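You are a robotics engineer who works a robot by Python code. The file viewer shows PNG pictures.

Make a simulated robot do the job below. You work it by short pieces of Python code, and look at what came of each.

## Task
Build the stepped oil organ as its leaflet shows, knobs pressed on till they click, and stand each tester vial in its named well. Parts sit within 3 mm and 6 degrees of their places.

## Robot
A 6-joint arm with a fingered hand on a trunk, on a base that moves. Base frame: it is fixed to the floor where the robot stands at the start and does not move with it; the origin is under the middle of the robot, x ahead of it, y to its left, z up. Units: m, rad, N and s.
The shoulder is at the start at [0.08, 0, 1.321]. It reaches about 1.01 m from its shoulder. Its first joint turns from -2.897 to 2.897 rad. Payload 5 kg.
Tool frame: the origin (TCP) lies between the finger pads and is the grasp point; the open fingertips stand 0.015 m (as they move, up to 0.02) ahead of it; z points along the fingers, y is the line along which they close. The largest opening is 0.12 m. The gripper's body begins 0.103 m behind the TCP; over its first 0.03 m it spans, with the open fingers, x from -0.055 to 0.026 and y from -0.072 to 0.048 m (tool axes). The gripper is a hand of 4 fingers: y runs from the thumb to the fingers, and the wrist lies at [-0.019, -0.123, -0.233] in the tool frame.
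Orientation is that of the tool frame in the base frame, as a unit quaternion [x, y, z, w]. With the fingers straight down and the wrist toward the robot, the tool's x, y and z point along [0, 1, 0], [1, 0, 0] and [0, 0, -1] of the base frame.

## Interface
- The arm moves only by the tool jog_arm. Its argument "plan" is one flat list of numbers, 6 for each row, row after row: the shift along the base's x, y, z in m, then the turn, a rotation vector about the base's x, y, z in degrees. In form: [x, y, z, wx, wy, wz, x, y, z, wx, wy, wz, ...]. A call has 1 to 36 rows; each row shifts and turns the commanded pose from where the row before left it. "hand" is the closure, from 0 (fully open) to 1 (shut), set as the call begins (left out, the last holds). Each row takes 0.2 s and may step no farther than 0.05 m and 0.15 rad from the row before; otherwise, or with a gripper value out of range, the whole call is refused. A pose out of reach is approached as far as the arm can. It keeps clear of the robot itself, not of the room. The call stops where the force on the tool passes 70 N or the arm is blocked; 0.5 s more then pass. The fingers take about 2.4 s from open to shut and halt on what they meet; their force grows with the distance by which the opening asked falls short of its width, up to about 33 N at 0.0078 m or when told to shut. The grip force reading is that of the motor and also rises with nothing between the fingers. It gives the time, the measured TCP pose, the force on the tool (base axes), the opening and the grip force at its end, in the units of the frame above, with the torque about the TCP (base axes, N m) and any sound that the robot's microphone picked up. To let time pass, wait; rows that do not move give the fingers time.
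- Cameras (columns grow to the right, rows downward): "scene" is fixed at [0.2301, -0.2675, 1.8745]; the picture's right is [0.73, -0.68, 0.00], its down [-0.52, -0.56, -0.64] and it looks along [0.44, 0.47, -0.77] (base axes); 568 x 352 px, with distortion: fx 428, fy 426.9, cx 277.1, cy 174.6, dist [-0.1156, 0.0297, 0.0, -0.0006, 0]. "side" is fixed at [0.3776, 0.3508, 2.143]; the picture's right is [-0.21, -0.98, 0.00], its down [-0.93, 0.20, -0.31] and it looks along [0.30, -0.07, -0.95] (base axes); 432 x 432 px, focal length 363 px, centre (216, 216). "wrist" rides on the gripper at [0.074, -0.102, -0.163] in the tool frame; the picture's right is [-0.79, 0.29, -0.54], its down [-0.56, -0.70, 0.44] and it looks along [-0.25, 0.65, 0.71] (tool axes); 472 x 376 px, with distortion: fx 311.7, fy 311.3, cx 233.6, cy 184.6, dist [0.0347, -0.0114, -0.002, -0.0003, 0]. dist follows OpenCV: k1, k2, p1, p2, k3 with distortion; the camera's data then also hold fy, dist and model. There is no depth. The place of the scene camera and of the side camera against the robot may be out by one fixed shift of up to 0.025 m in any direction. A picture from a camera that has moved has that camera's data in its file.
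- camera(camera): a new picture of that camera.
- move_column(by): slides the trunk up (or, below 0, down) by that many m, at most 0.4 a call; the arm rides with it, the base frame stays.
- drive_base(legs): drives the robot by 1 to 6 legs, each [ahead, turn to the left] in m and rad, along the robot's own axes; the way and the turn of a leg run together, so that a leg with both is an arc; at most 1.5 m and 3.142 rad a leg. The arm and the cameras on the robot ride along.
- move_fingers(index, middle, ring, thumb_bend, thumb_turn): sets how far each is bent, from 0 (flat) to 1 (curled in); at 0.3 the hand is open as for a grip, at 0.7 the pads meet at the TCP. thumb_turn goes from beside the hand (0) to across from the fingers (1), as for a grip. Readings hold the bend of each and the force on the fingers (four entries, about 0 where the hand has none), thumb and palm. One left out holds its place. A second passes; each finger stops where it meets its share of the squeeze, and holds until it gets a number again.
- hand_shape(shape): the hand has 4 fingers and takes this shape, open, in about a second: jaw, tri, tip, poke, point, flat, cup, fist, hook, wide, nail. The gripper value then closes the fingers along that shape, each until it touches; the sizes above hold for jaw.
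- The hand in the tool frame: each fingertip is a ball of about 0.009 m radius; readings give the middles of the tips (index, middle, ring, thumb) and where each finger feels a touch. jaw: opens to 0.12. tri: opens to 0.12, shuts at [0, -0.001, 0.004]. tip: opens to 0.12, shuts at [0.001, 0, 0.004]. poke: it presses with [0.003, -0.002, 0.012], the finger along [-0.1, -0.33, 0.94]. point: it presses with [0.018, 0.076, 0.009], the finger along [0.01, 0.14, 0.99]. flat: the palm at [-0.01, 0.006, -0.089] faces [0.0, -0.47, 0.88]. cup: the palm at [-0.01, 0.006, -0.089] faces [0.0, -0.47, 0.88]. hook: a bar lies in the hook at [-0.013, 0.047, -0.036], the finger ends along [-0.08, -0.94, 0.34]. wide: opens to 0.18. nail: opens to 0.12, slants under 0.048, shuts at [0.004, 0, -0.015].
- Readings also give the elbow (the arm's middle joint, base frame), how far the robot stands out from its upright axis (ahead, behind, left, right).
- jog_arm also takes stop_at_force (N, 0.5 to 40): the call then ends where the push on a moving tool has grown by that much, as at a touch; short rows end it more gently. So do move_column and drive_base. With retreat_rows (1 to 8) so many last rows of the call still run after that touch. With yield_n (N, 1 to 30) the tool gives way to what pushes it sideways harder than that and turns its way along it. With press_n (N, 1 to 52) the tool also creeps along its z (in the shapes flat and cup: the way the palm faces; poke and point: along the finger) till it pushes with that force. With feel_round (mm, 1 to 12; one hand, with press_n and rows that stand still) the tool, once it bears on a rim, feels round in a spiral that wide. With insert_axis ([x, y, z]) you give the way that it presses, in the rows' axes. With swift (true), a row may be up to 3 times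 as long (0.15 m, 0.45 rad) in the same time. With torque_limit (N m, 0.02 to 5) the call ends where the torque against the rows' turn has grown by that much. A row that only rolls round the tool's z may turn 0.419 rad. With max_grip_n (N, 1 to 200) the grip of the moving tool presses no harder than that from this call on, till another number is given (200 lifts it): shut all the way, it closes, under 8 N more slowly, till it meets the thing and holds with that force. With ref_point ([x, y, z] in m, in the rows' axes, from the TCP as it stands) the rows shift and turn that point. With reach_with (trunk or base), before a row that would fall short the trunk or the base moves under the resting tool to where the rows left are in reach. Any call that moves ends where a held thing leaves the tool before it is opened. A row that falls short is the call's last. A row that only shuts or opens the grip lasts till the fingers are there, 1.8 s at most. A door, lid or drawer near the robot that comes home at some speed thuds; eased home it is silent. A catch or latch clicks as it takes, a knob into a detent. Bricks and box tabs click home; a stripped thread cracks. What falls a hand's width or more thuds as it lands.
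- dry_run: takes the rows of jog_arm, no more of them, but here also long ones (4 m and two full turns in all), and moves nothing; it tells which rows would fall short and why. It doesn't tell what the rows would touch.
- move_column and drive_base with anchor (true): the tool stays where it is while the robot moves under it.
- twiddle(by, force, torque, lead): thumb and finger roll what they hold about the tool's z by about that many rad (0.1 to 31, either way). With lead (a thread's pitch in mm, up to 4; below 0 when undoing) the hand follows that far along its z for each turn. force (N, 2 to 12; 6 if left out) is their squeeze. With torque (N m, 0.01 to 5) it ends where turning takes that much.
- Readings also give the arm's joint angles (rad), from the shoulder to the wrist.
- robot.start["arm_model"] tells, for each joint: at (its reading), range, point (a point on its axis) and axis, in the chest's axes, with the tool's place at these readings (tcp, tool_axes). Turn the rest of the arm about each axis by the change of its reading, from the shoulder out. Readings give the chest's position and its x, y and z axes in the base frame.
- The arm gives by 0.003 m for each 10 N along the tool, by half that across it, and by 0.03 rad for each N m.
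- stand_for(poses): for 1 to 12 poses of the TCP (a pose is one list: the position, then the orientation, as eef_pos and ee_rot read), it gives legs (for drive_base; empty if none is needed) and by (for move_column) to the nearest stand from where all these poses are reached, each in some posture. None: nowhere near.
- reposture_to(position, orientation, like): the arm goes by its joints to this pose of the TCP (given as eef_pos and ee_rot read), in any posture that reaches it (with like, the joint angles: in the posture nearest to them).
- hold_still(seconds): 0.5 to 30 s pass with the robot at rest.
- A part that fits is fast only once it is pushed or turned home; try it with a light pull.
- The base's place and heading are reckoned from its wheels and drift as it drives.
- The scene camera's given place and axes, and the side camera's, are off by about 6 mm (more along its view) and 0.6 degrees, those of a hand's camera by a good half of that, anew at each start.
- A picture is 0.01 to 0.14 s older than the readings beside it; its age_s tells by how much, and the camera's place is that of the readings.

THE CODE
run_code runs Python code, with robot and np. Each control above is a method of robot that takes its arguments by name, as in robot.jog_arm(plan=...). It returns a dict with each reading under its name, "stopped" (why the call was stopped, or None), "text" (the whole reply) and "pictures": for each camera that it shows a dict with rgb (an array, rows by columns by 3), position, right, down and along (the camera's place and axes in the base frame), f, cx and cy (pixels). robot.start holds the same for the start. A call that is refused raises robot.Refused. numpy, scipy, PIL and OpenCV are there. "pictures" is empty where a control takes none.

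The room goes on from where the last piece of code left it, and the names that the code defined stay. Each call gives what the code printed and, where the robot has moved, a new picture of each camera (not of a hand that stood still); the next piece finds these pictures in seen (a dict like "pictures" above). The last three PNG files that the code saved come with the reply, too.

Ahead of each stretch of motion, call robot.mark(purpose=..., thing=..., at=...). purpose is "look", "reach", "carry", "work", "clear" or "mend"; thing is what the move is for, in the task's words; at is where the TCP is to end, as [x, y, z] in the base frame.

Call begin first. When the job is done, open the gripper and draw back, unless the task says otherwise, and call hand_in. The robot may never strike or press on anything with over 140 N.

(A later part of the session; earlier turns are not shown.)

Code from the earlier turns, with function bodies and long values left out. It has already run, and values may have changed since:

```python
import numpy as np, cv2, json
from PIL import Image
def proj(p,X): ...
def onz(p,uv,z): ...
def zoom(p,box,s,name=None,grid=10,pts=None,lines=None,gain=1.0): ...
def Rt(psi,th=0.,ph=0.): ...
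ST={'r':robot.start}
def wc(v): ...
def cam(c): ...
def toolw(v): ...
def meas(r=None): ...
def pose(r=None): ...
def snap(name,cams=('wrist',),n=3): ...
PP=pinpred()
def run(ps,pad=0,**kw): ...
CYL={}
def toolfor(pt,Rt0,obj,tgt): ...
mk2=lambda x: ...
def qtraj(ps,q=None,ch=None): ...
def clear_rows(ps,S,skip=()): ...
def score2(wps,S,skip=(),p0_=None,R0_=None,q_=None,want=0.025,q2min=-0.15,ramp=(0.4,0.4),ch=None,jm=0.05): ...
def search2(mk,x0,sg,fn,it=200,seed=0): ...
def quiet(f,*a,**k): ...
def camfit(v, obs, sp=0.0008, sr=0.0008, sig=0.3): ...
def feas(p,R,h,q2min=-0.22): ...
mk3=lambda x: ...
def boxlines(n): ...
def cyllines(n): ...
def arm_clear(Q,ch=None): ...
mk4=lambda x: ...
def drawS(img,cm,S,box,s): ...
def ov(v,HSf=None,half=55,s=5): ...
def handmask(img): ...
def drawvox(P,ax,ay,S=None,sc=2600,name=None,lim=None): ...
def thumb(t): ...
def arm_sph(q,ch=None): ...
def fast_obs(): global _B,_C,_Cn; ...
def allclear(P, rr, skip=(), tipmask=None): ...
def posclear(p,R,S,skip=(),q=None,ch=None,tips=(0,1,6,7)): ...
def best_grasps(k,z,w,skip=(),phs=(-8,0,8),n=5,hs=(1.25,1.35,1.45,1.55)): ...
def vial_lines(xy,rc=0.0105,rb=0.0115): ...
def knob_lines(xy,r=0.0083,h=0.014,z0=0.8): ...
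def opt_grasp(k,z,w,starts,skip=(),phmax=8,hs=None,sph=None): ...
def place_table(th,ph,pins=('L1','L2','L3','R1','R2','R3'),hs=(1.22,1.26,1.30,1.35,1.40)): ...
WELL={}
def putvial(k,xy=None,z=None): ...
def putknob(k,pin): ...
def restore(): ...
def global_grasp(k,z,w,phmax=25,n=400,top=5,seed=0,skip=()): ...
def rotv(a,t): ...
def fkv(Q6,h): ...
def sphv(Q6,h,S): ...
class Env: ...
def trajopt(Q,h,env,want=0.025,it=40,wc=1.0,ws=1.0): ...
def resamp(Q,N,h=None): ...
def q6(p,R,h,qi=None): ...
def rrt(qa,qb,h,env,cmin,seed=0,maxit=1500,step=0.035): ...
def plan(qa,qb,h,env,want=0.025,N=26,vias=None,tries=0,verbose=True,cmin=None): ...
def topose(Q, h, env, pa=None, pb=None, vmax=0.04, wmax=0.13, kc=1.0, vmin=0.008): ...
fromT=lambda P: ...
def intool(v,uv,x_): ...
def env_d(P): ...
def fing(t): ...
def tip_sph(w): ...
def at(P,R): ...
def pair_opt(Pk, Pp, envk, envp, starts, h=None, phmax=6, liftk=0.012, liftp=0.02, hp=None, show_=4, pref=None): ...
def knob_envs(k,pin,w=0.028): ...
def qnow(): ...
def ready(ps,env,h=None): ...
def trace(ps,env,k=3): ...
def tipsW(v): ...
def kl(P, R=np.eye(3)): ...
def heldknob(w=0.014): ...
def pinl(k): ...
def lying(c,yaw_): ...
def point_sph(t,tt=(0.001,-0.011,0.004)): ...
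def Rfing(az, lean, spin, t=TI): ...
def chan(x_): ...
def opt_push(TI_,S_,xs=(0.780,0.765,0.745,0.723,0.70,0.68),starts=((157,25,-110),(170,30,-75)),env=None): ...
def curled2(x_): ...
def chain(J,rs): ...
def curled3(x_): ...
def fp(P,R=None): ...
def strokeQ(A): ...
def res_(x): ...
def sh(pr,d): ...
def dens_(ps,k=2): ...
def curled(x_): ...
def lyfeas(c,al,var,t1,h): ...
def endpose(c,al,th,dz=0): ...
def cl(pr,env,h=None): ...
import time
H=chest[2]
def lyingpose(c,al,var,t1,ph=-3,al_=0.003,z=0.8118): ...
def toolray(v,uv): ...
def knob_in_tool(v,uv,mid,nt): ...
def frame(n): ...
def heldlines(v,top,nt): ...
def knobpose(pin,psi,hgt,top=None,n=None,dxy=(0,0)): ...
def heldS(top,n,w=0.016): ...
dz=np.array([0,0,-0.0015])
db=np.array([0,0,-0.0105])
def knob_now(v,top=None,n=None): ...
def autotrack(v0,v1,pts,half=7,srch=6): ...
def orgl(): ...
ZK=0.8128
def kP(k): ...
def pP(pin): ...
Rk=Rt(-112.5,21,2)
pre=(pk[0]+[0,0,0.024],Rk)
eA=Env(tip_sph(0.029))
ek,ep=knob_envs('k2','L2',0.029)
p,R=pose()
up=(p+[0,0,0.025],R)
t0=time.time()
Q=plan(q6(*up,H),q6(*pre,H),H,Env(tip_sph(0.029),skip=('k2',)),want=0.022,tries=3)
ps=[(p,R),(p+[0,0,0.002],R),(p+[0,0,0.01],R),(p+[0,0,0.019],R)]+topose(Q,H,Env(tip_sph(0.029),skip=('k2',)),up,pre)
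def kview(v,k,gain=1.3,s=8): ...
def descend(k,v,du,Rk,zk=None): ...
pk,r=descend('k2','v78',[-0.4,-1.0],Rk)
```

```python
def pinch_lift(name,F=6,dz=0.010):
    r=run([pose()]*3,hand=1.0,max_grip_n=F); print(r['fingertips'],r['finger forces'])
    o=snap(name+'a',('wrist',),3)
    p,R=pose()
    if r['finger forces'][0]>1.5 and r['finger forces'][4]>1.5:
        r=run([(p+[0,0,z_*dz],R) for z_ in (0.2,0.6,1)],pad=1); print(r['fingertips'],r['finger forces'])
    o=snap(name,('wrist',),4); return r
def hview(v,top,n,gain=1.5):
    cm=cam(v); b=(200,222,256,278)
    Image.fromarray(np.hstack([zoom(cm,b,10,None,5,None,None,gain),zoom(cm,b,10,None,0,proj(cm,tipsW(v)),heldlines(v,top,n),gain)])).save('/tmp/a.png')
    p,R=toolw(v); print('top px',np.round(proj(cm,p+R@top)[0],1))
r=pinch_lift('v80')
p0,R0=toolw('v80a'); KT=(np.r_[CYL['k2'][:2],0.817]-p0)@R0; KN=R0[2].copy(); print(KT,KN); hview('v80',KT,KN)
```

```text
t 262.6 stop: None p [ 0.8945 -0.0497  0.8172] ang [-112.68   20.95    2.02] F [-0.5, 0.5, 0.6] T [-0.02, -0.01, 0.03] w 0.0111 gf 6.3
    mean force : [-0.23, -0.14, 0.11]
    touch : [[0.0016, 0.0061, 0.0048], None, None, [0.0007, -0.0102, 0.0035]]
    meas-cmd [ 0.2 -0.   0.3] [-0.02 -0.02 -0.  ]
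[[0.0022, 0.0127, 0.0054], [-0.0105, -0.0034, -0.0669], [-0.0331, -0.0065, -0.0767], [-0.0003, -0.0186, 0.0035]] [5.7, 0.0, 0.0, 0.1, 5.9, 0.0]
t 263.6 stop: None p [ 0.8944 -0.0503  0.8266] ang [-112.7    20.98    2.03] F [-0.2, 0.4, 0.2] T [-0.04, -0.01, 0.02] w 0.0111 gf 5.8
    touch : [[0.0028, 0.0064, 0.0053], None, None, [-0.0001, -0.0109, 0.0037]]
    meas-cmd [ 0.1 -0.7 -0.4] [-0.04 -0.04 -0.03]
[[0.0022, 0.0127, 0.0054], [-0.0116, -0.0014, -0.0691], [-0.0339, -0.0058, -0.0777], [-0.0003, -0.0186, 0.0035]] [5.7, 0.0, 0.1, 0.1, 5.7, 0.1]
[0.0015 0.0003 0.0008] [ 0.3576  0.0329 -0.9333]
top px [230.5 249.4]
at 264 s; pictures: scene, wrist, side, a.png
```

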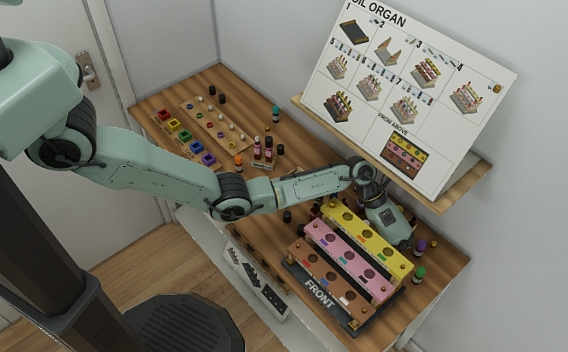

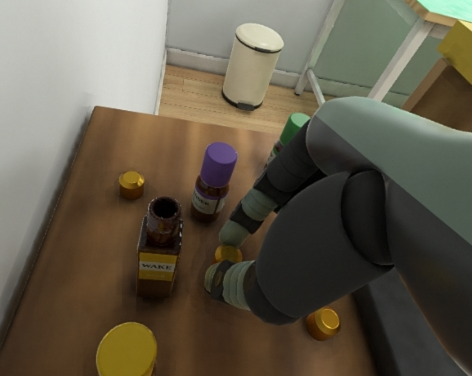

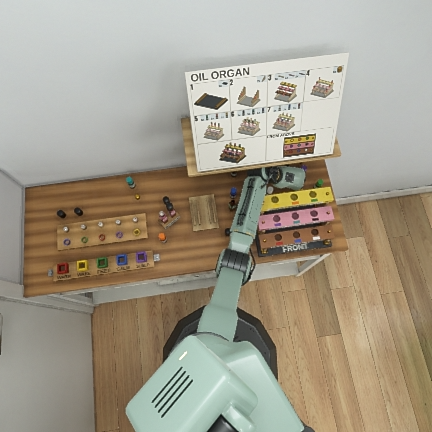

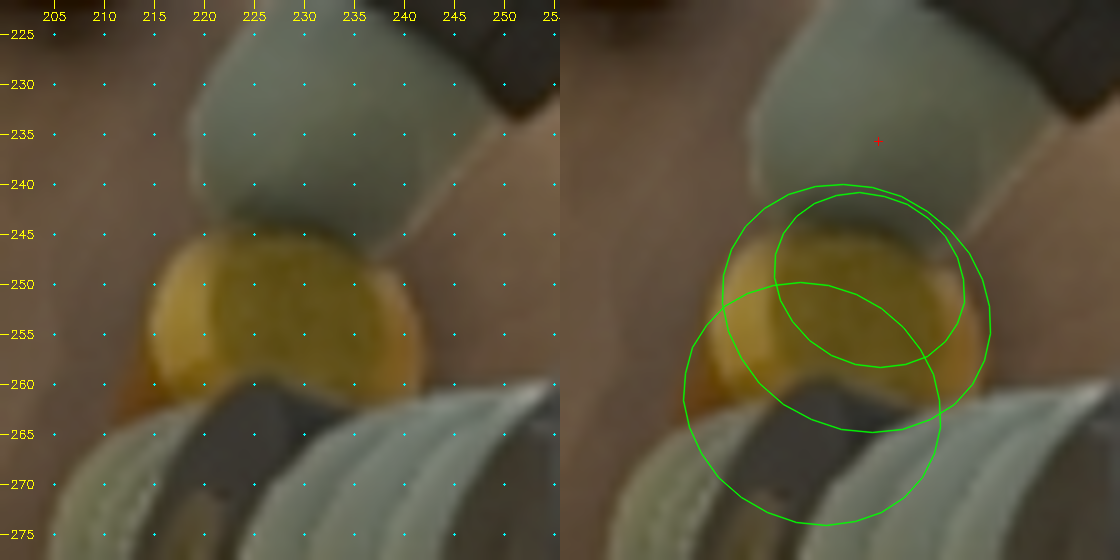

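```python
def retop(v,uv,top,n):
    o_,d=toolray(v,uv); return o_+d*((top-o_)@n)/(d@n)
KT=retop('v80',[229.3,253.6],KT,KN); print(KT); hview('v80',KT,KN)
del CYL['k2']; fast_obs()
eH=Env(heldS(KT,KN))
pre=knobpose('L2',-91,0.010)
p,R=pose(); up=(p+[0,0,0.008],R)
Q=plan(qnow(),q6(*pre,H),H,eH,want=0.024,tries=2)
ps=topose(Q,H,eH,pose(),pre); ready(ps,eH); trace(ps,eH,2)
```

```text
[ 0.0014 -0.0029  0.0007]
top px [229.3 253.6]
   init 2 cost 145.2019 min -23.5
   init 51 cost 0.5749 min 6.2
   init 64 cost 0.5749 min 6.2
   [(6.2, 'table', 0, 40), (6.5, 'pinL2', 99, 40), (11.6, 'sqY', 0, 6), (13.9, 'purpleb', 0, 2), (14.7, 'purple', 0, 3)]
rows 24 ik 0.0000 dry True [(6.2, 'table', 0, 40), (6.6, 'pinL2', 95, 40), (11.6, 'sqY', 0, 6), (13.9, 'purpleb', 0, 2)]
   0 [ 0.893 -0.048  0.83 ] [-111.6    20.23    3.36] 10
   2 [ 0.886 -0.042  0.846] [-107.07   17.1     9.12] 23
   4 [ 0.88  -0.032  0.869] [-100.29   12.82   17.44] 22
   6 [ 0.871 -0.021  0.898] [-93.2    8.93  27.02] 23
   8 [ 0.859 -0.009  0.932] [-86.97   6.88  35.45] 23
   10 [0.836 0.004 0.968] [-82.56   7.03  40.45] 30
   12 [0.804 0.018 0.996] [-80.13   8.59  41.49] 23
   14 [0.771 0.032 1.005] [-80.27  10.52  37.64] 24
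   16 [0.733 0.053 1.003] [-83.5   14.72  27.35] 25
   18 [0.709 0.083 0.987] [-87.55  18.61  14.79] 23
   20 [0.704 0.102 0.969] [-89.64  20.23   7.24] 21
   22 [0.704 0.114 0.957] [-90.75  20.85   2.97] 9
   23 [0.704 0.117 0.954] [-91.    20.95   2.02] 7
at 264 s; pictures: scene, wrist, side, a.png
```

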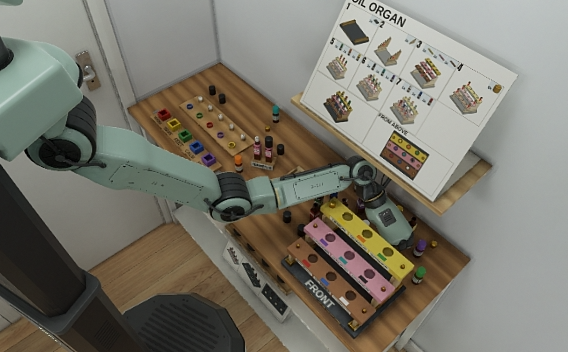

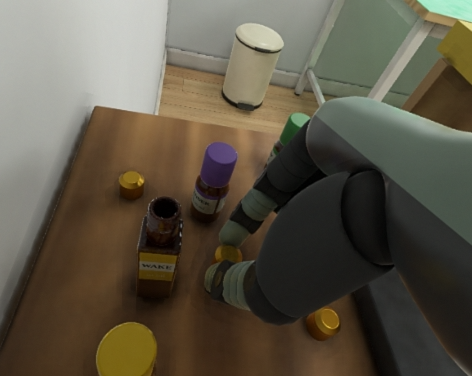

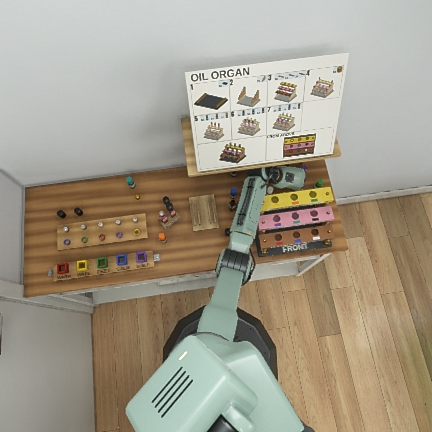

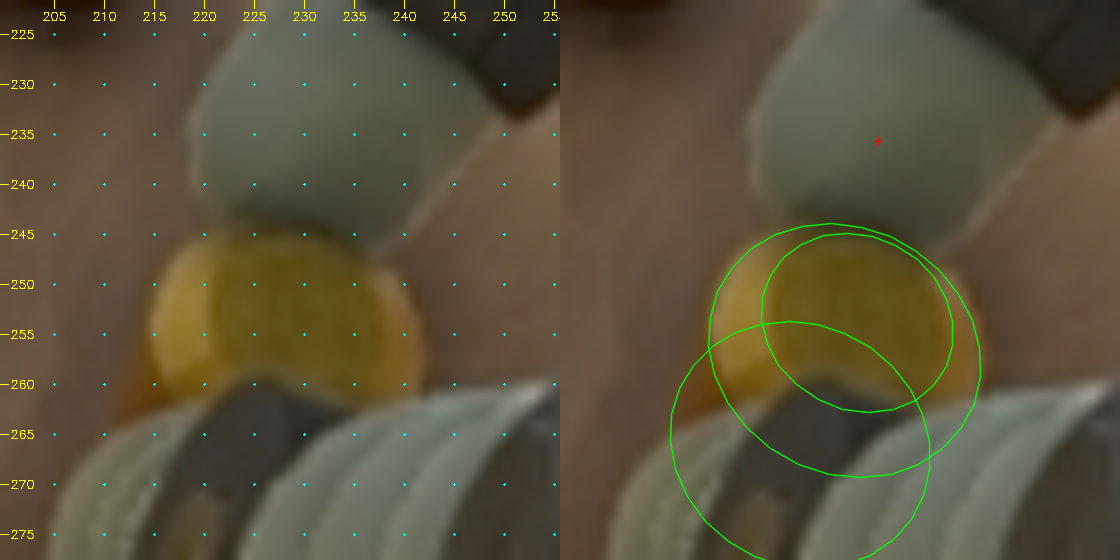

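```python
robot.mark(purpose='carry',thing='brass knob',at=[float(x) for x in knobpose('L2',-91,-0.0105)[0]])
r=run(ps,pad=1,max_grip_n=5); print(r['fingertips'],r['finger forces'])
def pview(v,pin,boxes,s=7):
    cm=cam(v); LL=[proj(cm,l) for l in orgl()]
    for k in PP:
        if any(abs(CYL[c_][0]-PP[k][0])+abs(CYL[c_][1]-PP[k][1])<0.004 for c_ in CYL if c_[0]=='k'): LL+=[proj(cm,l) for l in kl(PP[k]+[0,0,-0.0105])]
    for i,b in enumerate(boxes): Image.fromarray(zoom(cm,b,s,None,10,None,LL,1.2)).save('/tmp/%s.png'%'bc'[i])
o=snap('v81',('wrist',),4); hview('v81',KT,KN)
print({k:np.round(proj(cam('v81'),PP[k])[0],1).tolist() for k in PP},{k:np.round(proj(cam('v81'),WELL[k])[0],1).tolist() for k in WELL})
```

```text
t 268.6 stop: None p [0.705  0.1164 0.953 ] ang [-90.73  21.01   2.36] F [0.0, 0.1, 0.1] T [0.01, 0.02, 0.02] w 0.0121 gf 5.5
    touch : [[0.0014, 0.0058, 0.0053], None, None, [0.0009, -0.0116, 0.0038]]
    meas-cmd [ 0.6 -0.4 -1.2] [-0.32 -0.06  0.15]
[[0.0022, 0.0127, 0.0054], [-0.0114, -0.0027, -0.0685], [-0.0327, -0.0047, -0.0758], [0.0006, -0.0189, 0.0043]] [5.0, 0.1, 0.0, 0.0, 5.0, 0.1]
top px [229.3 253.6]
{'L1': [279.2, 325.2], 'L2': [221.5, 272.4], 'L3': [145.6, 207.3], 'R1': [316.2, 148.7], 'R2': [285.4, 106.4], 'R3': [250.0, 57.9]} {'yellow': [172.7, 164.5], 'orange': [205.6, 117.7], 'green': [229.2, 84.1], 'purple': [232.1, 223.7], 'teal': [253.1, 172.0], 'black': [268.7, 133.9], 'red': [280.2, 272.7], 'blue': [293.0, 218.2], 'white': [302.8, 177.2]}
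at 269 s; pictures: scene, wrist, side, a.png
```

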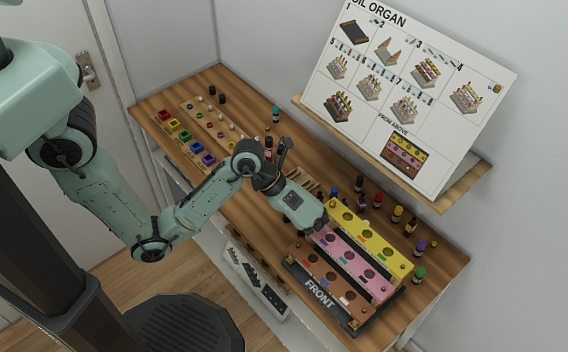

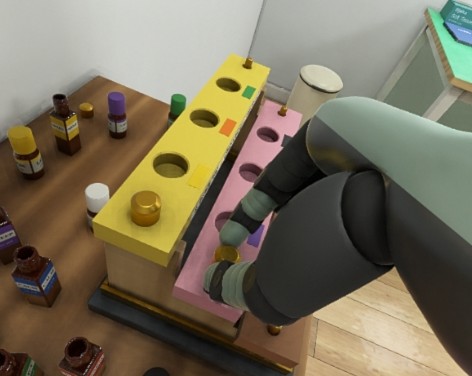

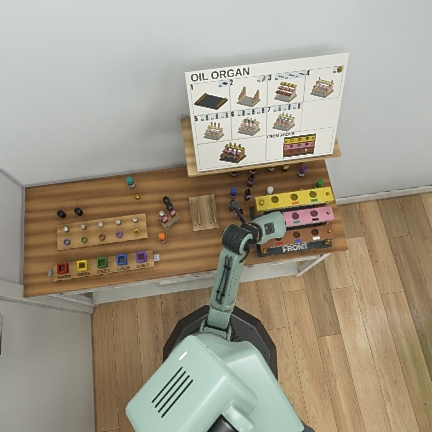

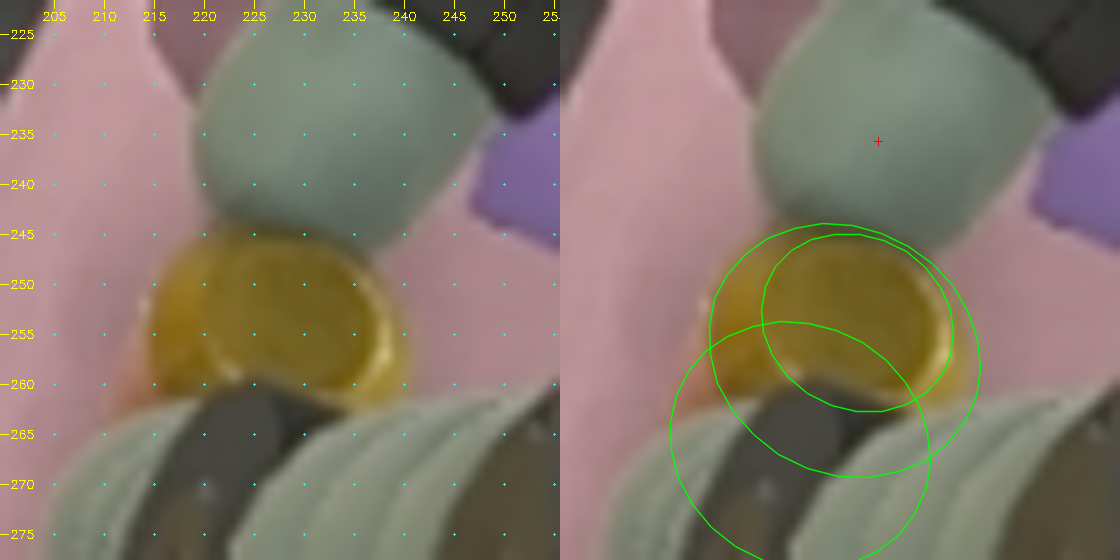

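```python
pview('v81','L2',[(110,140,250,340),(200,45,310,185)],s=6)
cm=cam('v81'); Image.fromarray(zoom(cm,(250,305,305,350),12,None,5,None,[proj(cm,l) for l in orgl()],1.3)).save('/tmp/a.png')
print(proj(cm,PP['L3']+[0,0,0.0065]),proj(cm,PP['L1']+[0,0,-0.0105]))
```

```text
[[145.9208 200.8256]] [[274.7129 329.3674]]
at 269 s; pictures: b.png, c.png, a.png
```

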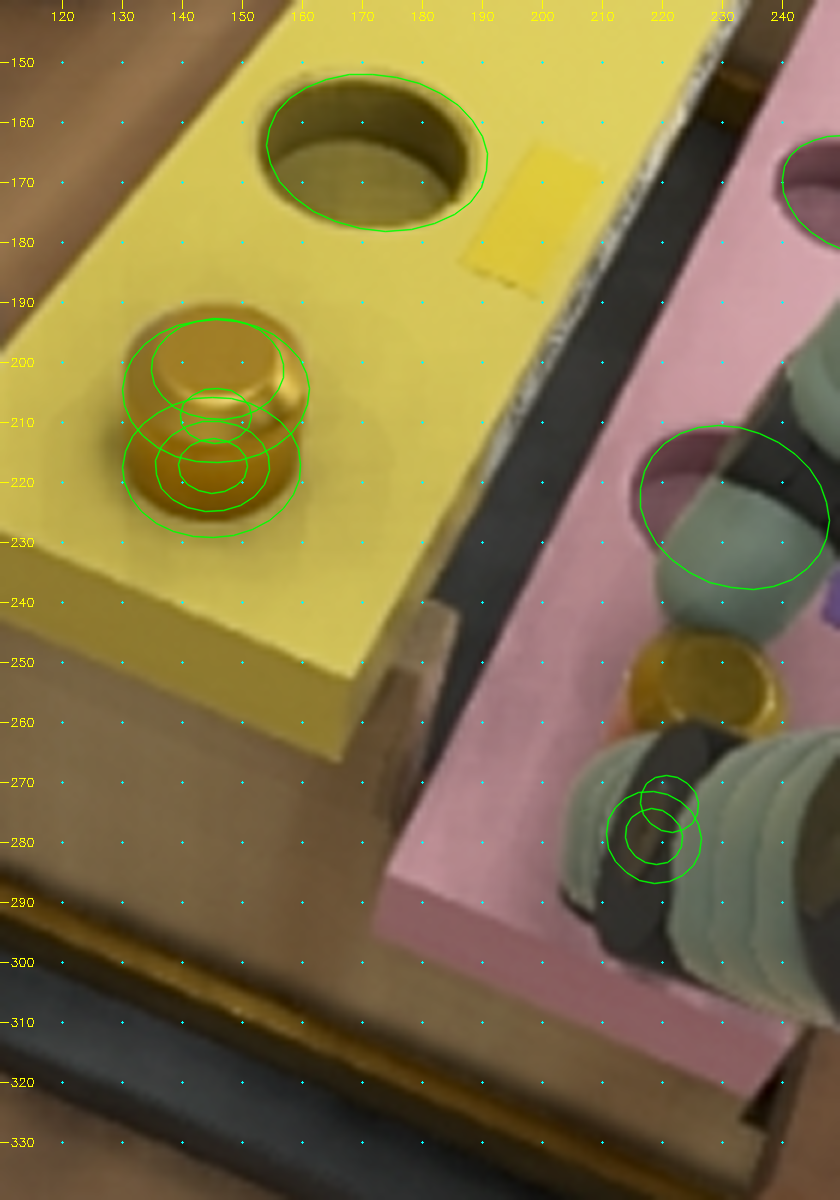

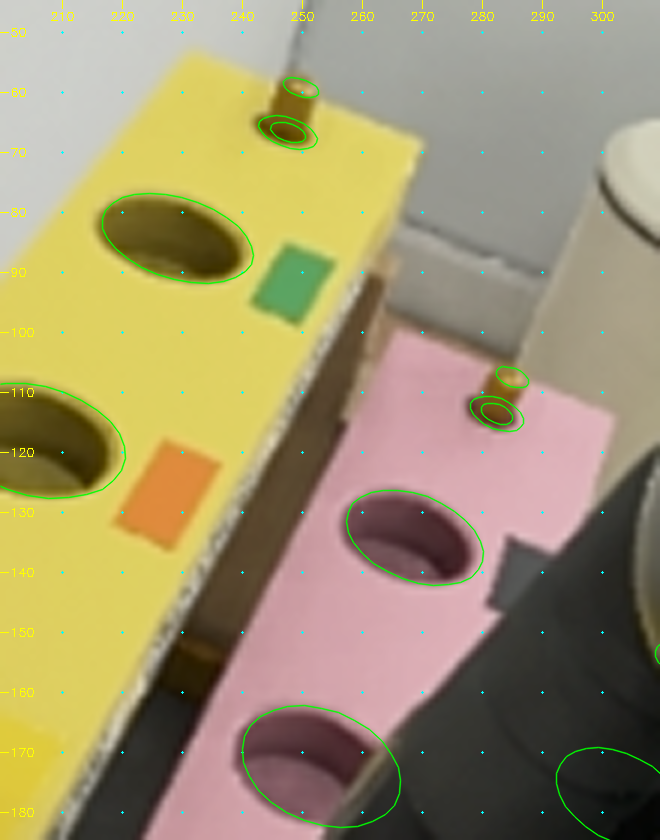

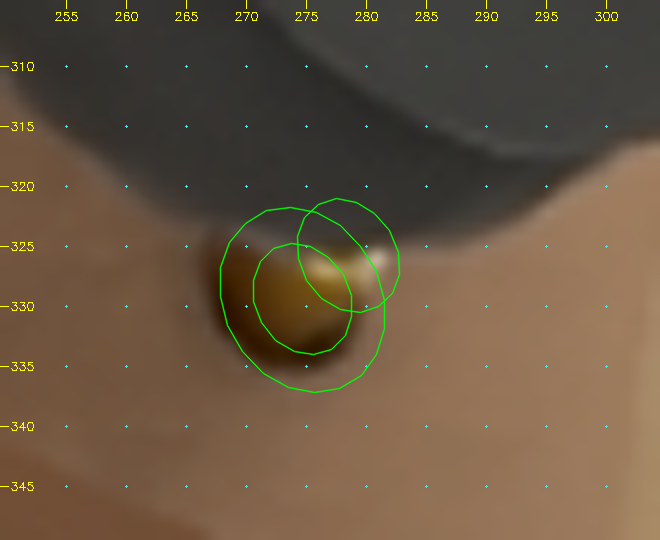

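```python
PP['L3']=np.array([0.7641,0.1161,0.9663]); putknob('k6','L3')
cm0=wc('v81')
obs=[(PP['L3']+[0,0,0.0065],(145.8,198.3)),(PP['L1']+db,(274.0,328.6)),(PP['R2']+dz,proj(cm0,PP['R2']+dz)[0]+[-0.6,0]),(PP['R3']+dz,proj(cm0,PP['R3']+dz)[0]+[-0.4,-0.3])]
camfit('v81',obs,sp=0.001,sr=0.002,sig=0.4)
KT=retop('v81',[228.8,253.6],KT,KN)
B,n=knob_now('v81'); print(np.round((B-PP['L2'])*1000,1),n)
def lower(v,pin,F=3,to=-0.0095):
    B,n=knob_now(v); e=B-PP[pin]; p,R=pose(); p=p-np.r_[e[:2],0]; z0=meas()[0][2]-e[2]; ST['z0']=z0
    hs=[e[2]*0.65,e[2]*0.3,0.001]+list(np.arange(-0.001,to-1e-6,-0.002))
    r=run([(p+[0,0,h_-e[2]],R) for h_ in hs],stop_at_force=F); print(r['fingertips'],r['finger forces'],'hgt %.1f'%((meas()[0][2]-z0)*1000)); return r
robot.mark(purpose='work',thing='brass knob',at=[float(x) for x in knobpose('L2',-91,-0.0105)[0]])
r=lower('v81','L2')
o=snap('v82',('wrist',),4); hview('v82',KT,KN)
```

```text
v81 off [-1.2  0.3 -0.5 -1.  -0.2  0.9] res [ 0.5  0.2 -0.3  0.2  0.  -0.4 -0.2 -0.1]
[-0.1 -0.3  8.4] [-0.0012  0.0067  1.    ]
t 270.6 stop: None p [0.7047 0.1165 0.937 ] ang [-90.64  20.95   2.36] F [0.7, 0.2, 0.0] T [0.01, 0.01, 0.02] w 0.0121 gf 5.0
    touch : [[0.0019, 0.0062, 0.0049], None, None, [0.0008, -0.0104, 0.0037]]
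    meas-cmd [ 0.2 -0.6  0.2] [-0.32  0.01  0.24]
[[0.0022, 0.0127, 0.0054], [-0.0114, -0.0027, -0.0685], [-0.0327, -0.0047, -0.0758], [0.0006, -0.0189, 0.0043]] [5.0, 0.0, 0.0, 0.1, 5.1, 0.1] hgt -7.6
top px [228.8 253.6]
at 271 s; pictures: scene, wrist, side, a.png
```

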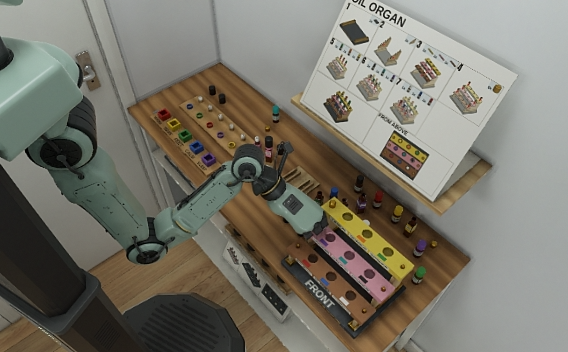

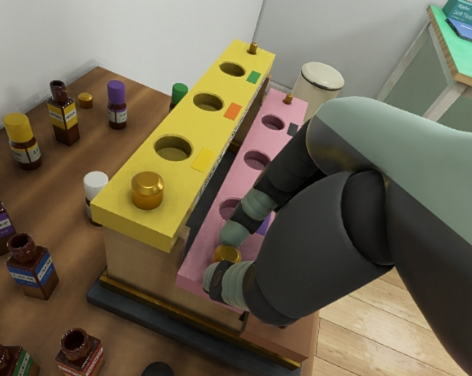

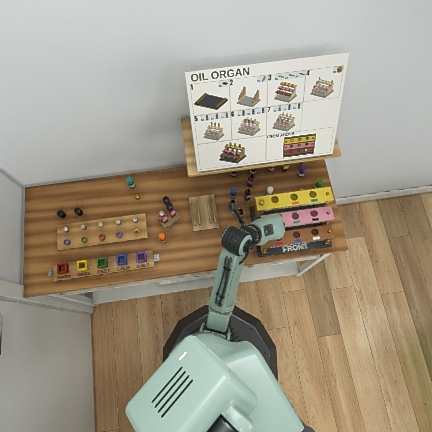

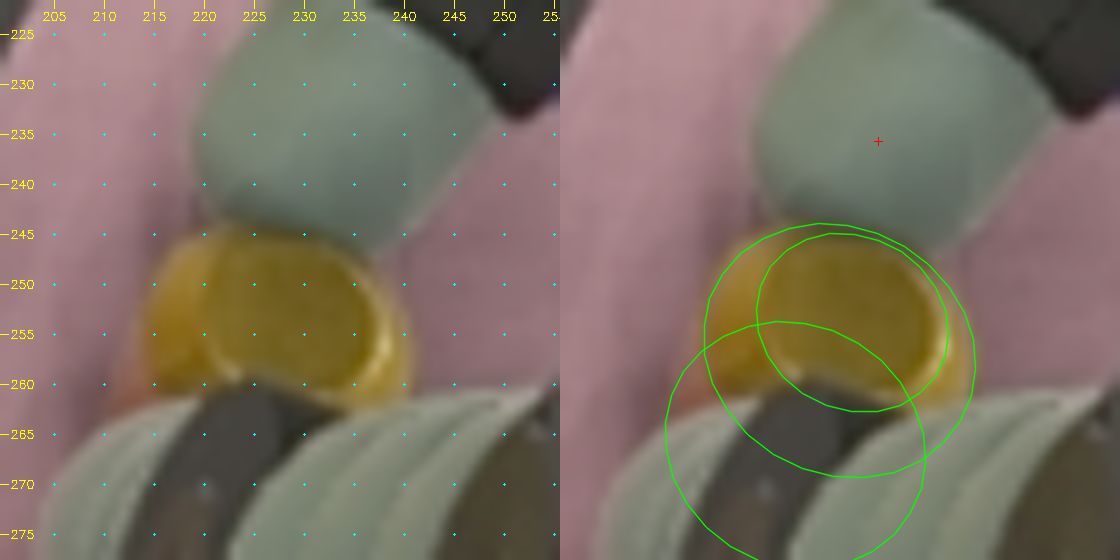

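```python
p,R=pose()
r=run([(p+[0,0,-d],R) for d in (0.0015,0.003,0.0045,0.006,0.007,0.008)],stop_at_force=10,max_grip_n=7); print(r['fingertips'],r['finger forces'],'hgt %.1f'%((meas()[0][2]-ST['z0'])*1000))
o=snap('v83',('wrist',),4); hview('v83',KT,KN)
```

```text
t 272.1 stop: None p [0.7048 0.1166 0.9334] ang [-90.67  21.3    2.43] F [1.0, 0.9, 7.5] T [0.05, 0.0, 0.02] w 0.0121 gf 7.1
    touch : [[0.002, 0.006, 0.0043], None, None, [0.0022, -0.0124, 0.0037]]
    heard : snap
    meas-cmd [ 0.3 -0.5  4.7] [-0.39 -0.34  0.18]
[[0.0017, 0.0111, 0.0046], [-0.0108, -0.0024, -0.0697], [-0.0331, -0.0059, -0.0766], [0.0006, -0.0189, 0.0043]] [7.8, 0.1, 0.0, 0.0, 8.5, 0.0] hgt -11.2
top px [228.8 253.6]
at 272 s; pictures: scene, wrist, side, a.png
```

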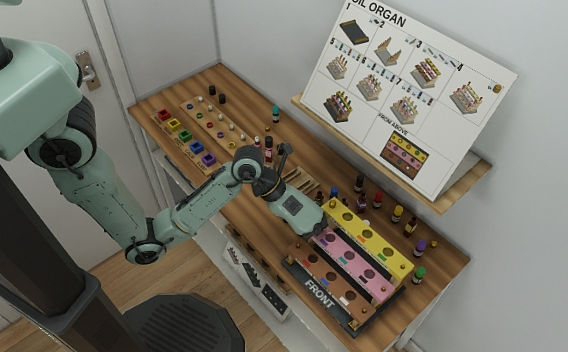

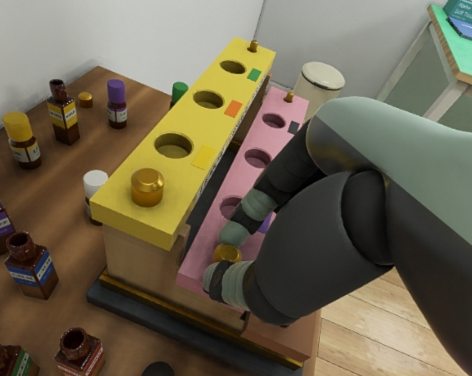

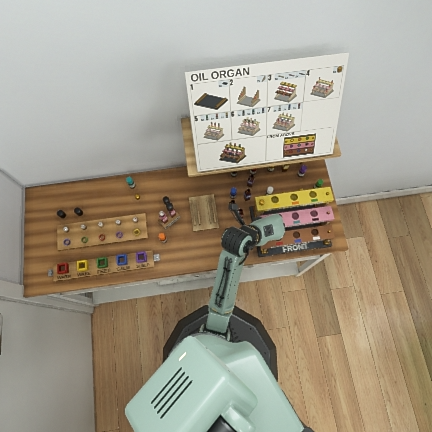

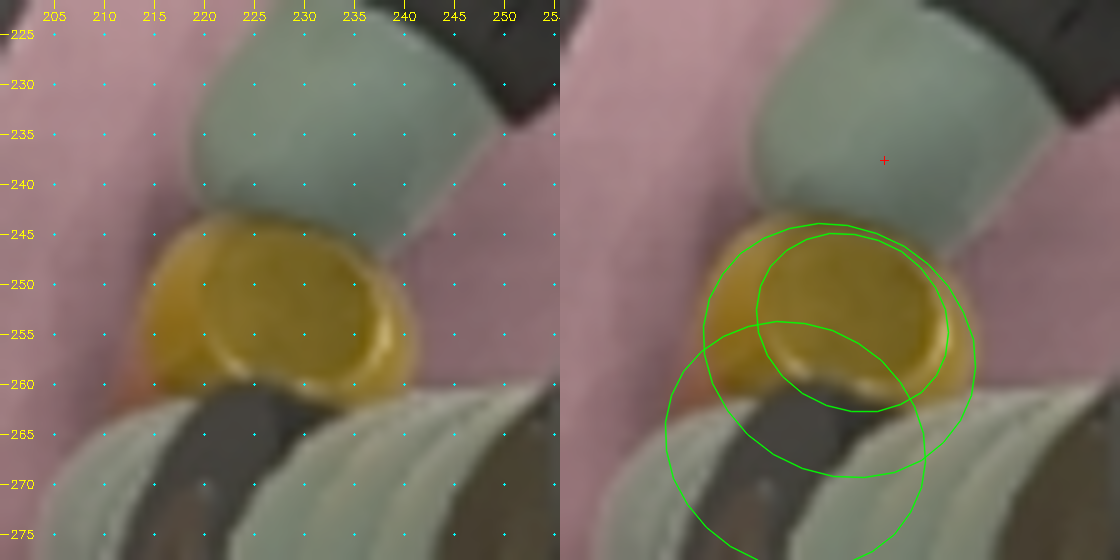

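```python
def pull(n=2.5):
    p,R=pose(); m=meas()[0]; F=ST['r']['ft_force'][2]; d=m[2]-p[2]
    r=run([(p+[0,0,z_],R) for z_ in (d*0.6,d+0.0005,d+0.0015,d+0.0025)],pad=1,stop_at_force=max(F,0)+n+1); print(r['finger forces'],'rose %.1f'%((meas()[0][2]-m[2])*1000)); return r
r=pull()
putknob('k2','L2')
Rk=Rt(-90,8,2); pk=at(kP('k5'),Rk); pre=(pk[0]+[0,0,0.024],Rk)
ek,ep=knob_envs('k5','L1',0.029)
print([round(cl((pk[0]+[0,0,d],Rk),ek),1) for d in (0,0.012,0.024,0.04,0.06,0.08)], [round(cl(at(pP('L1'),Rt(ps_,8,2)),ep)) for ps_ in (-110,-100,-90,-80,-70)])
```

```text
t 273.2 stop: None p [0.7049 0.1175 0.9359] ang [-90.69  20.88   2.37] F [0.0, 0.6, -3.6] T [0.01, 0.06, -0.01] w 0.0118 gf 6.3
    touch : [[0.0022, 0.0055, 0.0045], None, None, [-0.0001, -0.0118, 0.0047]]
    meas-cmd [ 0.5  0.4 -0.1] [-0.33  0.08  0.18]
[6.4, 0.0, 0.0, 0.0, 6.8, 0.0] rose 2.4
[np.float64(18.4), np.float64(30.4), np.float64(31.5), np.float64(32.5), np.float64(32.9), np.float64(39.7)] [16, 20, 21, 15, 9]
at 273 s; pictures: scene, wrist, side
```

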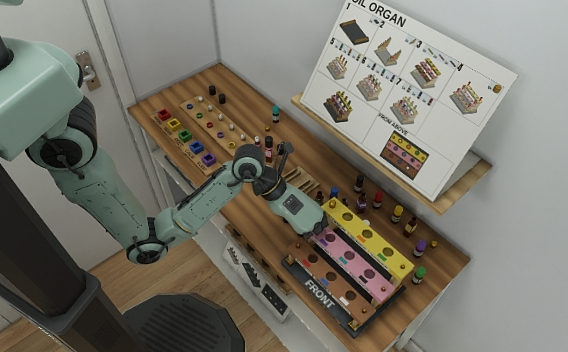

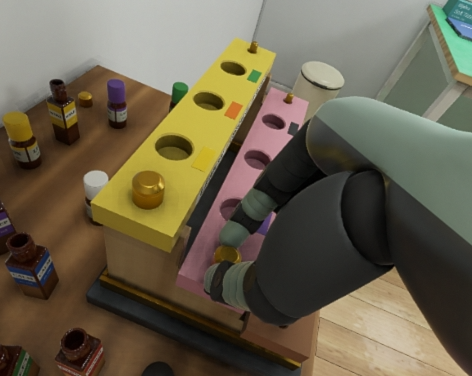

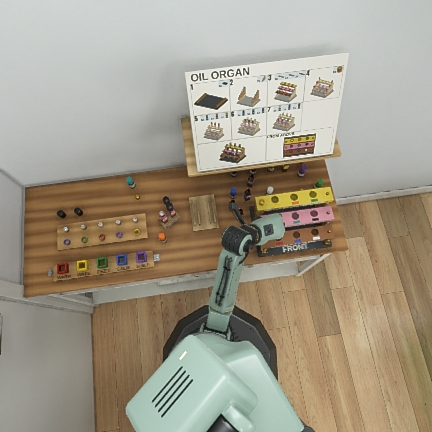

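```python
def leave_and_go(pre,skipk,tries=0,want=0.03,hand=0.76,upz=0.022,thing='brass knob',target=None,vias=None,S=None,do=True,hand2=None):
    S=tip_sph(0.029) if S is None else S
    p,R=pose(); up=(p+[0,0,upz],R); e_=Env(S,skip=skipk)
    Q=plan(q6(*up,H,qnow()),q6(*pre,H),H,e_,want=want,tries=tries,vias=vias)
    ps=[(p,R),(p+[0,0,0.002],R),(p+[0,0,upz*0.4],R),(p+[0,0,upz*0.8],R)]+topose(Q,H,e_,up,pre)
    ok=ready(ps,e_); trace(ps,e_,3); d=e_.D(resamp(Q,100),H)[0].min(); ST['ps']=ps; ST['up']=up
    return ps,ok and d>0.008
def do_leave(ps,target,hand=0.76,thing0='brass knob',thing='brass knob'):
    robot.mark(purpose='clear',thing=thing0,at=[float(x) for x in ps[3][0]])
    r=run(ps[:4],hand=hand)
    assert r['gripper_width']>0.02 and max(r['finger forces'])<1 and not r['stopped']
    robot.mark(purpose='reach',thing=thing,at=[float(x) for x in target])
    return run(ps[4:],pad=1)
Rk=Rt(-90,10,1.5); pk=at(kP('k5'),Rk); pre=(pk[0]+[0,0,0.024],Rk)
ps,ok=leave_and_go(pre,('k5',),tries=1)
if ok:
    r=do_leave(ps,pk[0]); o=snap('v84',('wrist',),4); u=kview('v84','k5')
```

```text
init 2 cost 0.2194 min 12.1
   init 68 cost 0.2026 min 12.1
   [(12.1, 'k2', 0, 6), (20.6, 'pinL2', 0, 6), (21.4, 'yelsh', 0, 0), (23.9, 'sideL3', 0, 6), (25.3, 'table', 99, 6)]
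rows 26 ik 0.0000 dry True [(0.8, 'k2', 0, 6), (4.9, 'pink', 0, 6), (6.3, 'pinL2', 0, 6), (20.6, 'sideL3', 0, 6)]
   0 [0.704 0.117 0.936] [-91.    20.95   2.02] 1
   3 [0.704 0.117 0.954] [-91.    20.95   2.02] 9
   6 [0.711 0.141 0.988] [-92.79  19.7    2.95] 31
   9 [0.776 0.204 1.007] [-92.85  21.44   4.32] 49
   12 [0.825 0.262 0.984] [-91.    22.72   7.41] 32
   15 [0.868 0.313 0.943] [-85.75  20.53  10.8 ] 37
   18 [0.927 0.388 0.902] [-79.68  14.89  10.36] 32
   21 [0.947 0.467 0.87 ] [-81.59  10.97   6.44] 31
   24 [0.94  0.546 0.844] [-88.73   9.96   2.18] 29
   25 [0.938 0.558 0.841] [-90.   10.    1.5] 25
t 275.5 stop: None p [0.7051 0.1165 0.9533] ang [-90.71  21.03   2.47] F [0.5, 0.2, -0.5] T [-0.03, 0.02, 0.0] w 0.0284 gf 0.2
    meas-cmd [ 0.6 -0.6 -0.3] [-0.42 -0.07  0.13]
t 280.3 stop: None p [0.9377 0.5573 0.8412] ang [-89.77  10.2    1.67] F [-0.2, 0.4, 0.5] T [-0.01, 0.0, 0.0] w 0.0284 gf 0.0
    meas-cmd [-0.6 -1.1  0.5] [-0.17 -0.2   0.2 ]
top at [216.1 265.1]
at 280 s; pictures: scene, wrist, side, a.png
```

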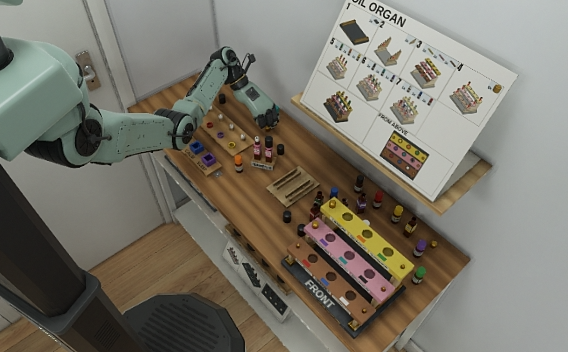

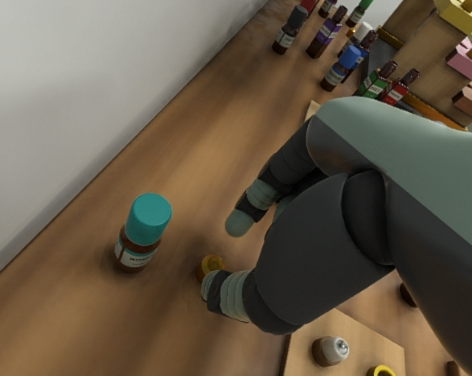

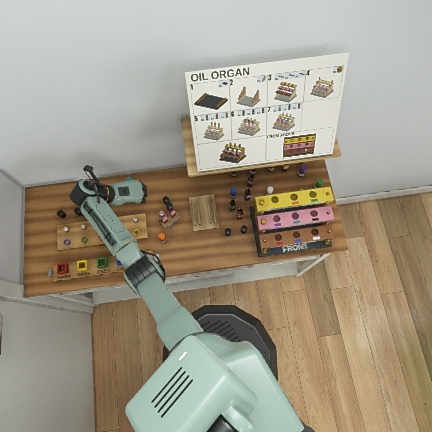

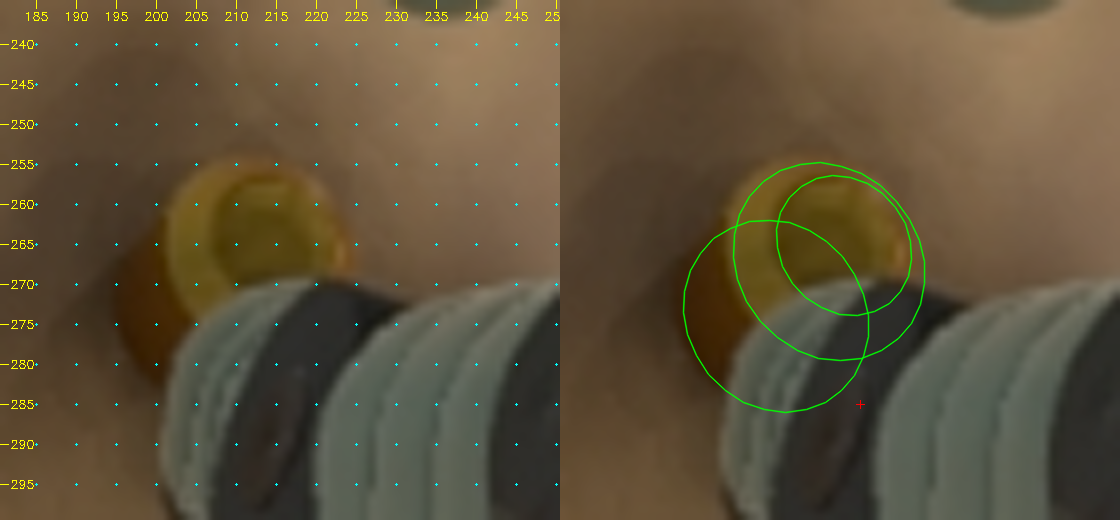

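```python
PINCH=np.array([0.001,-0.0015,0.004])
pk,r=descend('k5','v84',[-1.2,-0.5],Rk,zk=0.813)
o=snap('v85',('wrist',),3); print(np.round(tipsW('v85'),4)[[0,3]])
if max(r['finger forces'])<2.5:
    r=pinch_lift('v86',F=5.5)
    p0,R0=toolw('v86a'); KT=(np.r_[CYL['k5'][:2],0.817]-p0)@R0; KN=R0[2].copy(); print(KT,KN); hview('v86',KT,KN)
```

```text
knob [0.9405 0.5586] shift [0.9 0.1]
t 281.8 stop: None p [0.9393 0.5567 0.8177] ang [-89.81  10.14   1.59] F [-0.5, -0.6, -0.3] T [-0.01, -0.01, -0.01] w 0.0284 gf 0.1
    meas-cmd [ 0.3 -1.1  0.9] [-0.09 -0.14  0.17]
[[0.0009, 0.0248, 0.0051], [-0.0114, -0.0052, -0.0558], [-0.0324, -0.008, -0.0657], [0.0003, -0.0238, 0.0033]] [0.0, 0.0, 0.0, 0.0, 0.1, 0.1]
[[0.9411 0.5318 0.8135]
 [0.9402 0.5804 0.8139]]
t 283.7 stop: None p [0.9393 0.5568 0.8174] ang [-89.79  10.14   1.59] F [-0.2, 0.1, 0.0] T [-0.02, -0.03, 0.0] w 0.0153 gf 5.2
    mean force : [0.05, -0.03, 0.25]
    touch : [[0.001, 0.0072, 0.0048], None, None, [0.0008, -0.0111, 0.0034]]
    meas-cmd [ 0.3 -1.   0.6] [-0.08 -0.14  0.19]
[[0.0026, 0.0137, 0.0052], [-0.0126, -0.0041, -0.067], [-0.0332, -0.0068, -0.0755], [0.0001, -0.0199, 0.0037]] [4.9, 0.0, 0.0, 0.1, 4.9, 0.0]
t 284.7 stop: None p [0.9389 0.556  0.828 ] ang [-89.73  10.19   1.59] F [-0.9, 0.1, -0.1] T [0.0, 0.01, -0.02] w 0.0154 gf 5.4
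    touch : [[0.0006, 0.0067, 0.0045], None, None, [0.0007, -0.0108, 0.0031]]
    meas-cmd [-0.1 -1.8  1.2] [-0.09 -0.19  0.26]
[[0.0026, 0.0137, 0.0052], [-0.0115, -0.0035, -0.0683], [-0.0324, -0.0062, -0.0765], [0.0001, -0.0199, 0.0037]] [4.9, 0.0, 0.0, 0.0, 4.9, 0.1]
[ 0.0001 -0.0018  0.0004] [ 0.1761  0.0272 -0.984 ]
top px [231.6 252.9]
at 285 s; pictures: scene, wrist, side, a.png
```

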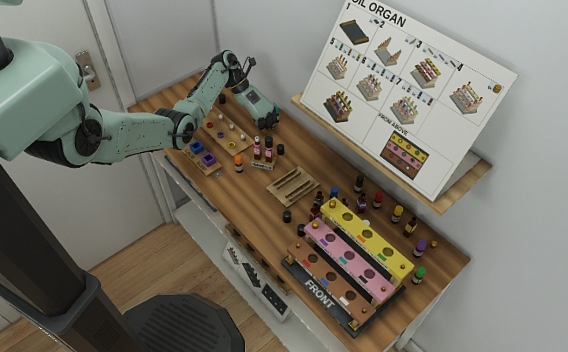

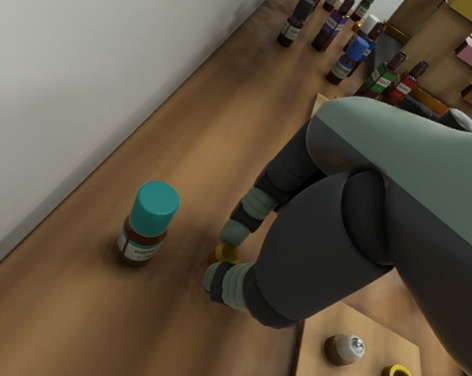

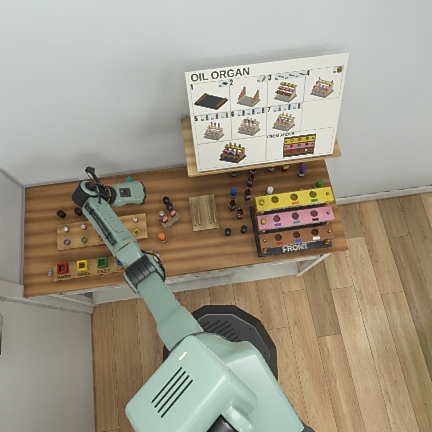

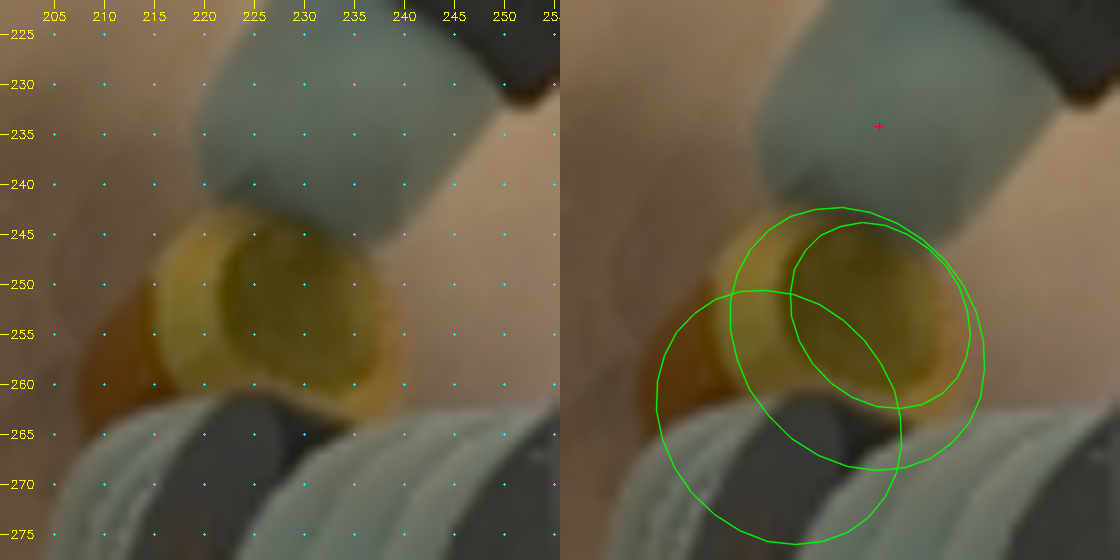

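```python
KT=retop('v86',[229.7,252.4],KT,KN); print(KT)
del CYL['k5']; fast_obs()
def carry(pin,psi,tries=1,want=0.028,vias=None,hgt=0.010):
    eH=Env(heldS(KT,KN)); pre=knobpose(pin,psi,hgt); pre2=(pre[0]+[0,0,0.008],pre[1])
    Q=plan(qnow(),q6(*pre2,H),H,eH,want=want,tries=tries,vias=vias)
    ps=topose(Q,H,eH,pose(),pre2)+[(pre[0]+[0,0,0.003],pre[1]),pre]; ok=ready(ps,eH); trace(ps,eH,3)
    ST['tg']=knobpose(pin,psi,-0.0105)[0]
    return ps,ok and eH.D(resamp(Q,100)[8:],H)[0].min()>0.007
def do_carry(ps,name):
    robot.mark(purpose='carry',thing='brass knob',at=[float(x) for x in ST['tg']])
    r=run(ps,pad=1); print(r['fingertips'],r['finger forces'])
    o=snap(name,('wrist',),4); hview(name,KT,KN)
    print({k:np.round(proj(cam(name),PP[k])[0],1).tolist() for k in PP},{k:np.round(proj(cam(name),WELL[k])[0],1).tolist() for k in WELL})
ps,ok=carry('L1',-93)
if ok: do_carry(ps,'v87'); pview('v87','L1',[(60,100,250,340),(200,30,330,185)],s=5)
```

```text
[ 0.0014 -0.0021  0.0006]
   init 2 cost 0.6062 min 5.9
   init 98 cost 0.6068 min 5.9
   [(5.9, 'table', 0, 40), (14.5, 'pinL1', 99, 40), (19.3, 'sideL2', 99, 40), (21.3, 'pink', 99, 40), (25.1, 'brown', 99, 40)]
rows 27 ik 0.0000 dry True [(5.9, 'table', 0, 40), (6.6, 'pinL1', 107, 40), (16.5, 'sideL2', 107, 40), (17.2, 'brown', 107, 40)]
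   0 [0.94  0.555 0.83 ] [-90.     9.93   1.61] 9
   3 [0.943 0.537 0.853] [-90.     9.41   2.23] 29
   6 [0.941 0.471 0.893] [-88.3    8.55   1.38] 34
   9 [0.914 0.399 0.907] [-84.86   8.36  -0.65] 29
   12 [0.862 0.34  0.909] [-82.39   8.05  -1.63] 33
   15 [0.787 0.28  0.916] [-81.28   7.99  -1.12] 30
   18 [0.706 0.222 0.931] [-83.51   8.32   0.67] 41
   21 [0.649 0.158 0.936] [-90.54   9.01   1.59] 25
   24 [0.647 0.121 0.923] [-93.    10.14   1.59] 15
   26 [0.647 0.121 0.915] [-93.    10.14   1.59] 7
t 290.4 stop: None p [0.6467 0.1201 0.9156] ang [-92.91  10.21   1.94] F [0.1, -0.5, -0.3] T [-0.01, 0.05, 0.0] w 0.0159 gf 5.2
    touch : [[0.0014, 0.0063, 0.0045], None, None, [0.0012, -0.0122, 0.0022]]
    meas-cmd [ 0.  -1.4  1. ] [-0.36 -0.05  0.03]
[[0.0026, 0.0137, 0.0052], [-0.0115, -0.0035, -0.0683], [-0.0324, -0.0062, -0.0765], [0.0001, -0.0181, 0.0029]] [3.9, 0.0, 0.0, 0.1, 3.9, 0.0]
top px [229.7 252.4]
{'L1': [213.4, 270.4], 'L2': [151.3, 201.6], 'L3': [56.4, 99.3], 'R1': [274.9, 102.5], 'R2': [247.7, 47.8], 'R3': [213.9, -20.0]} {'yellow': [102.0, 66.9], 'orange': [152.5, 28.4], 'green': [186.3, 2.3], 'purple': [172.0, 155.5], 'teal': [203.7, 107.3], 'black': [226.1, 72.9], 'red': [221.7, 219.6], 'blue': [242.3, 167.6], 'white': [257.6, 129.1]}
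at 290 s; pictures: scene, wrist, side, a.png, b.png, c.png
```

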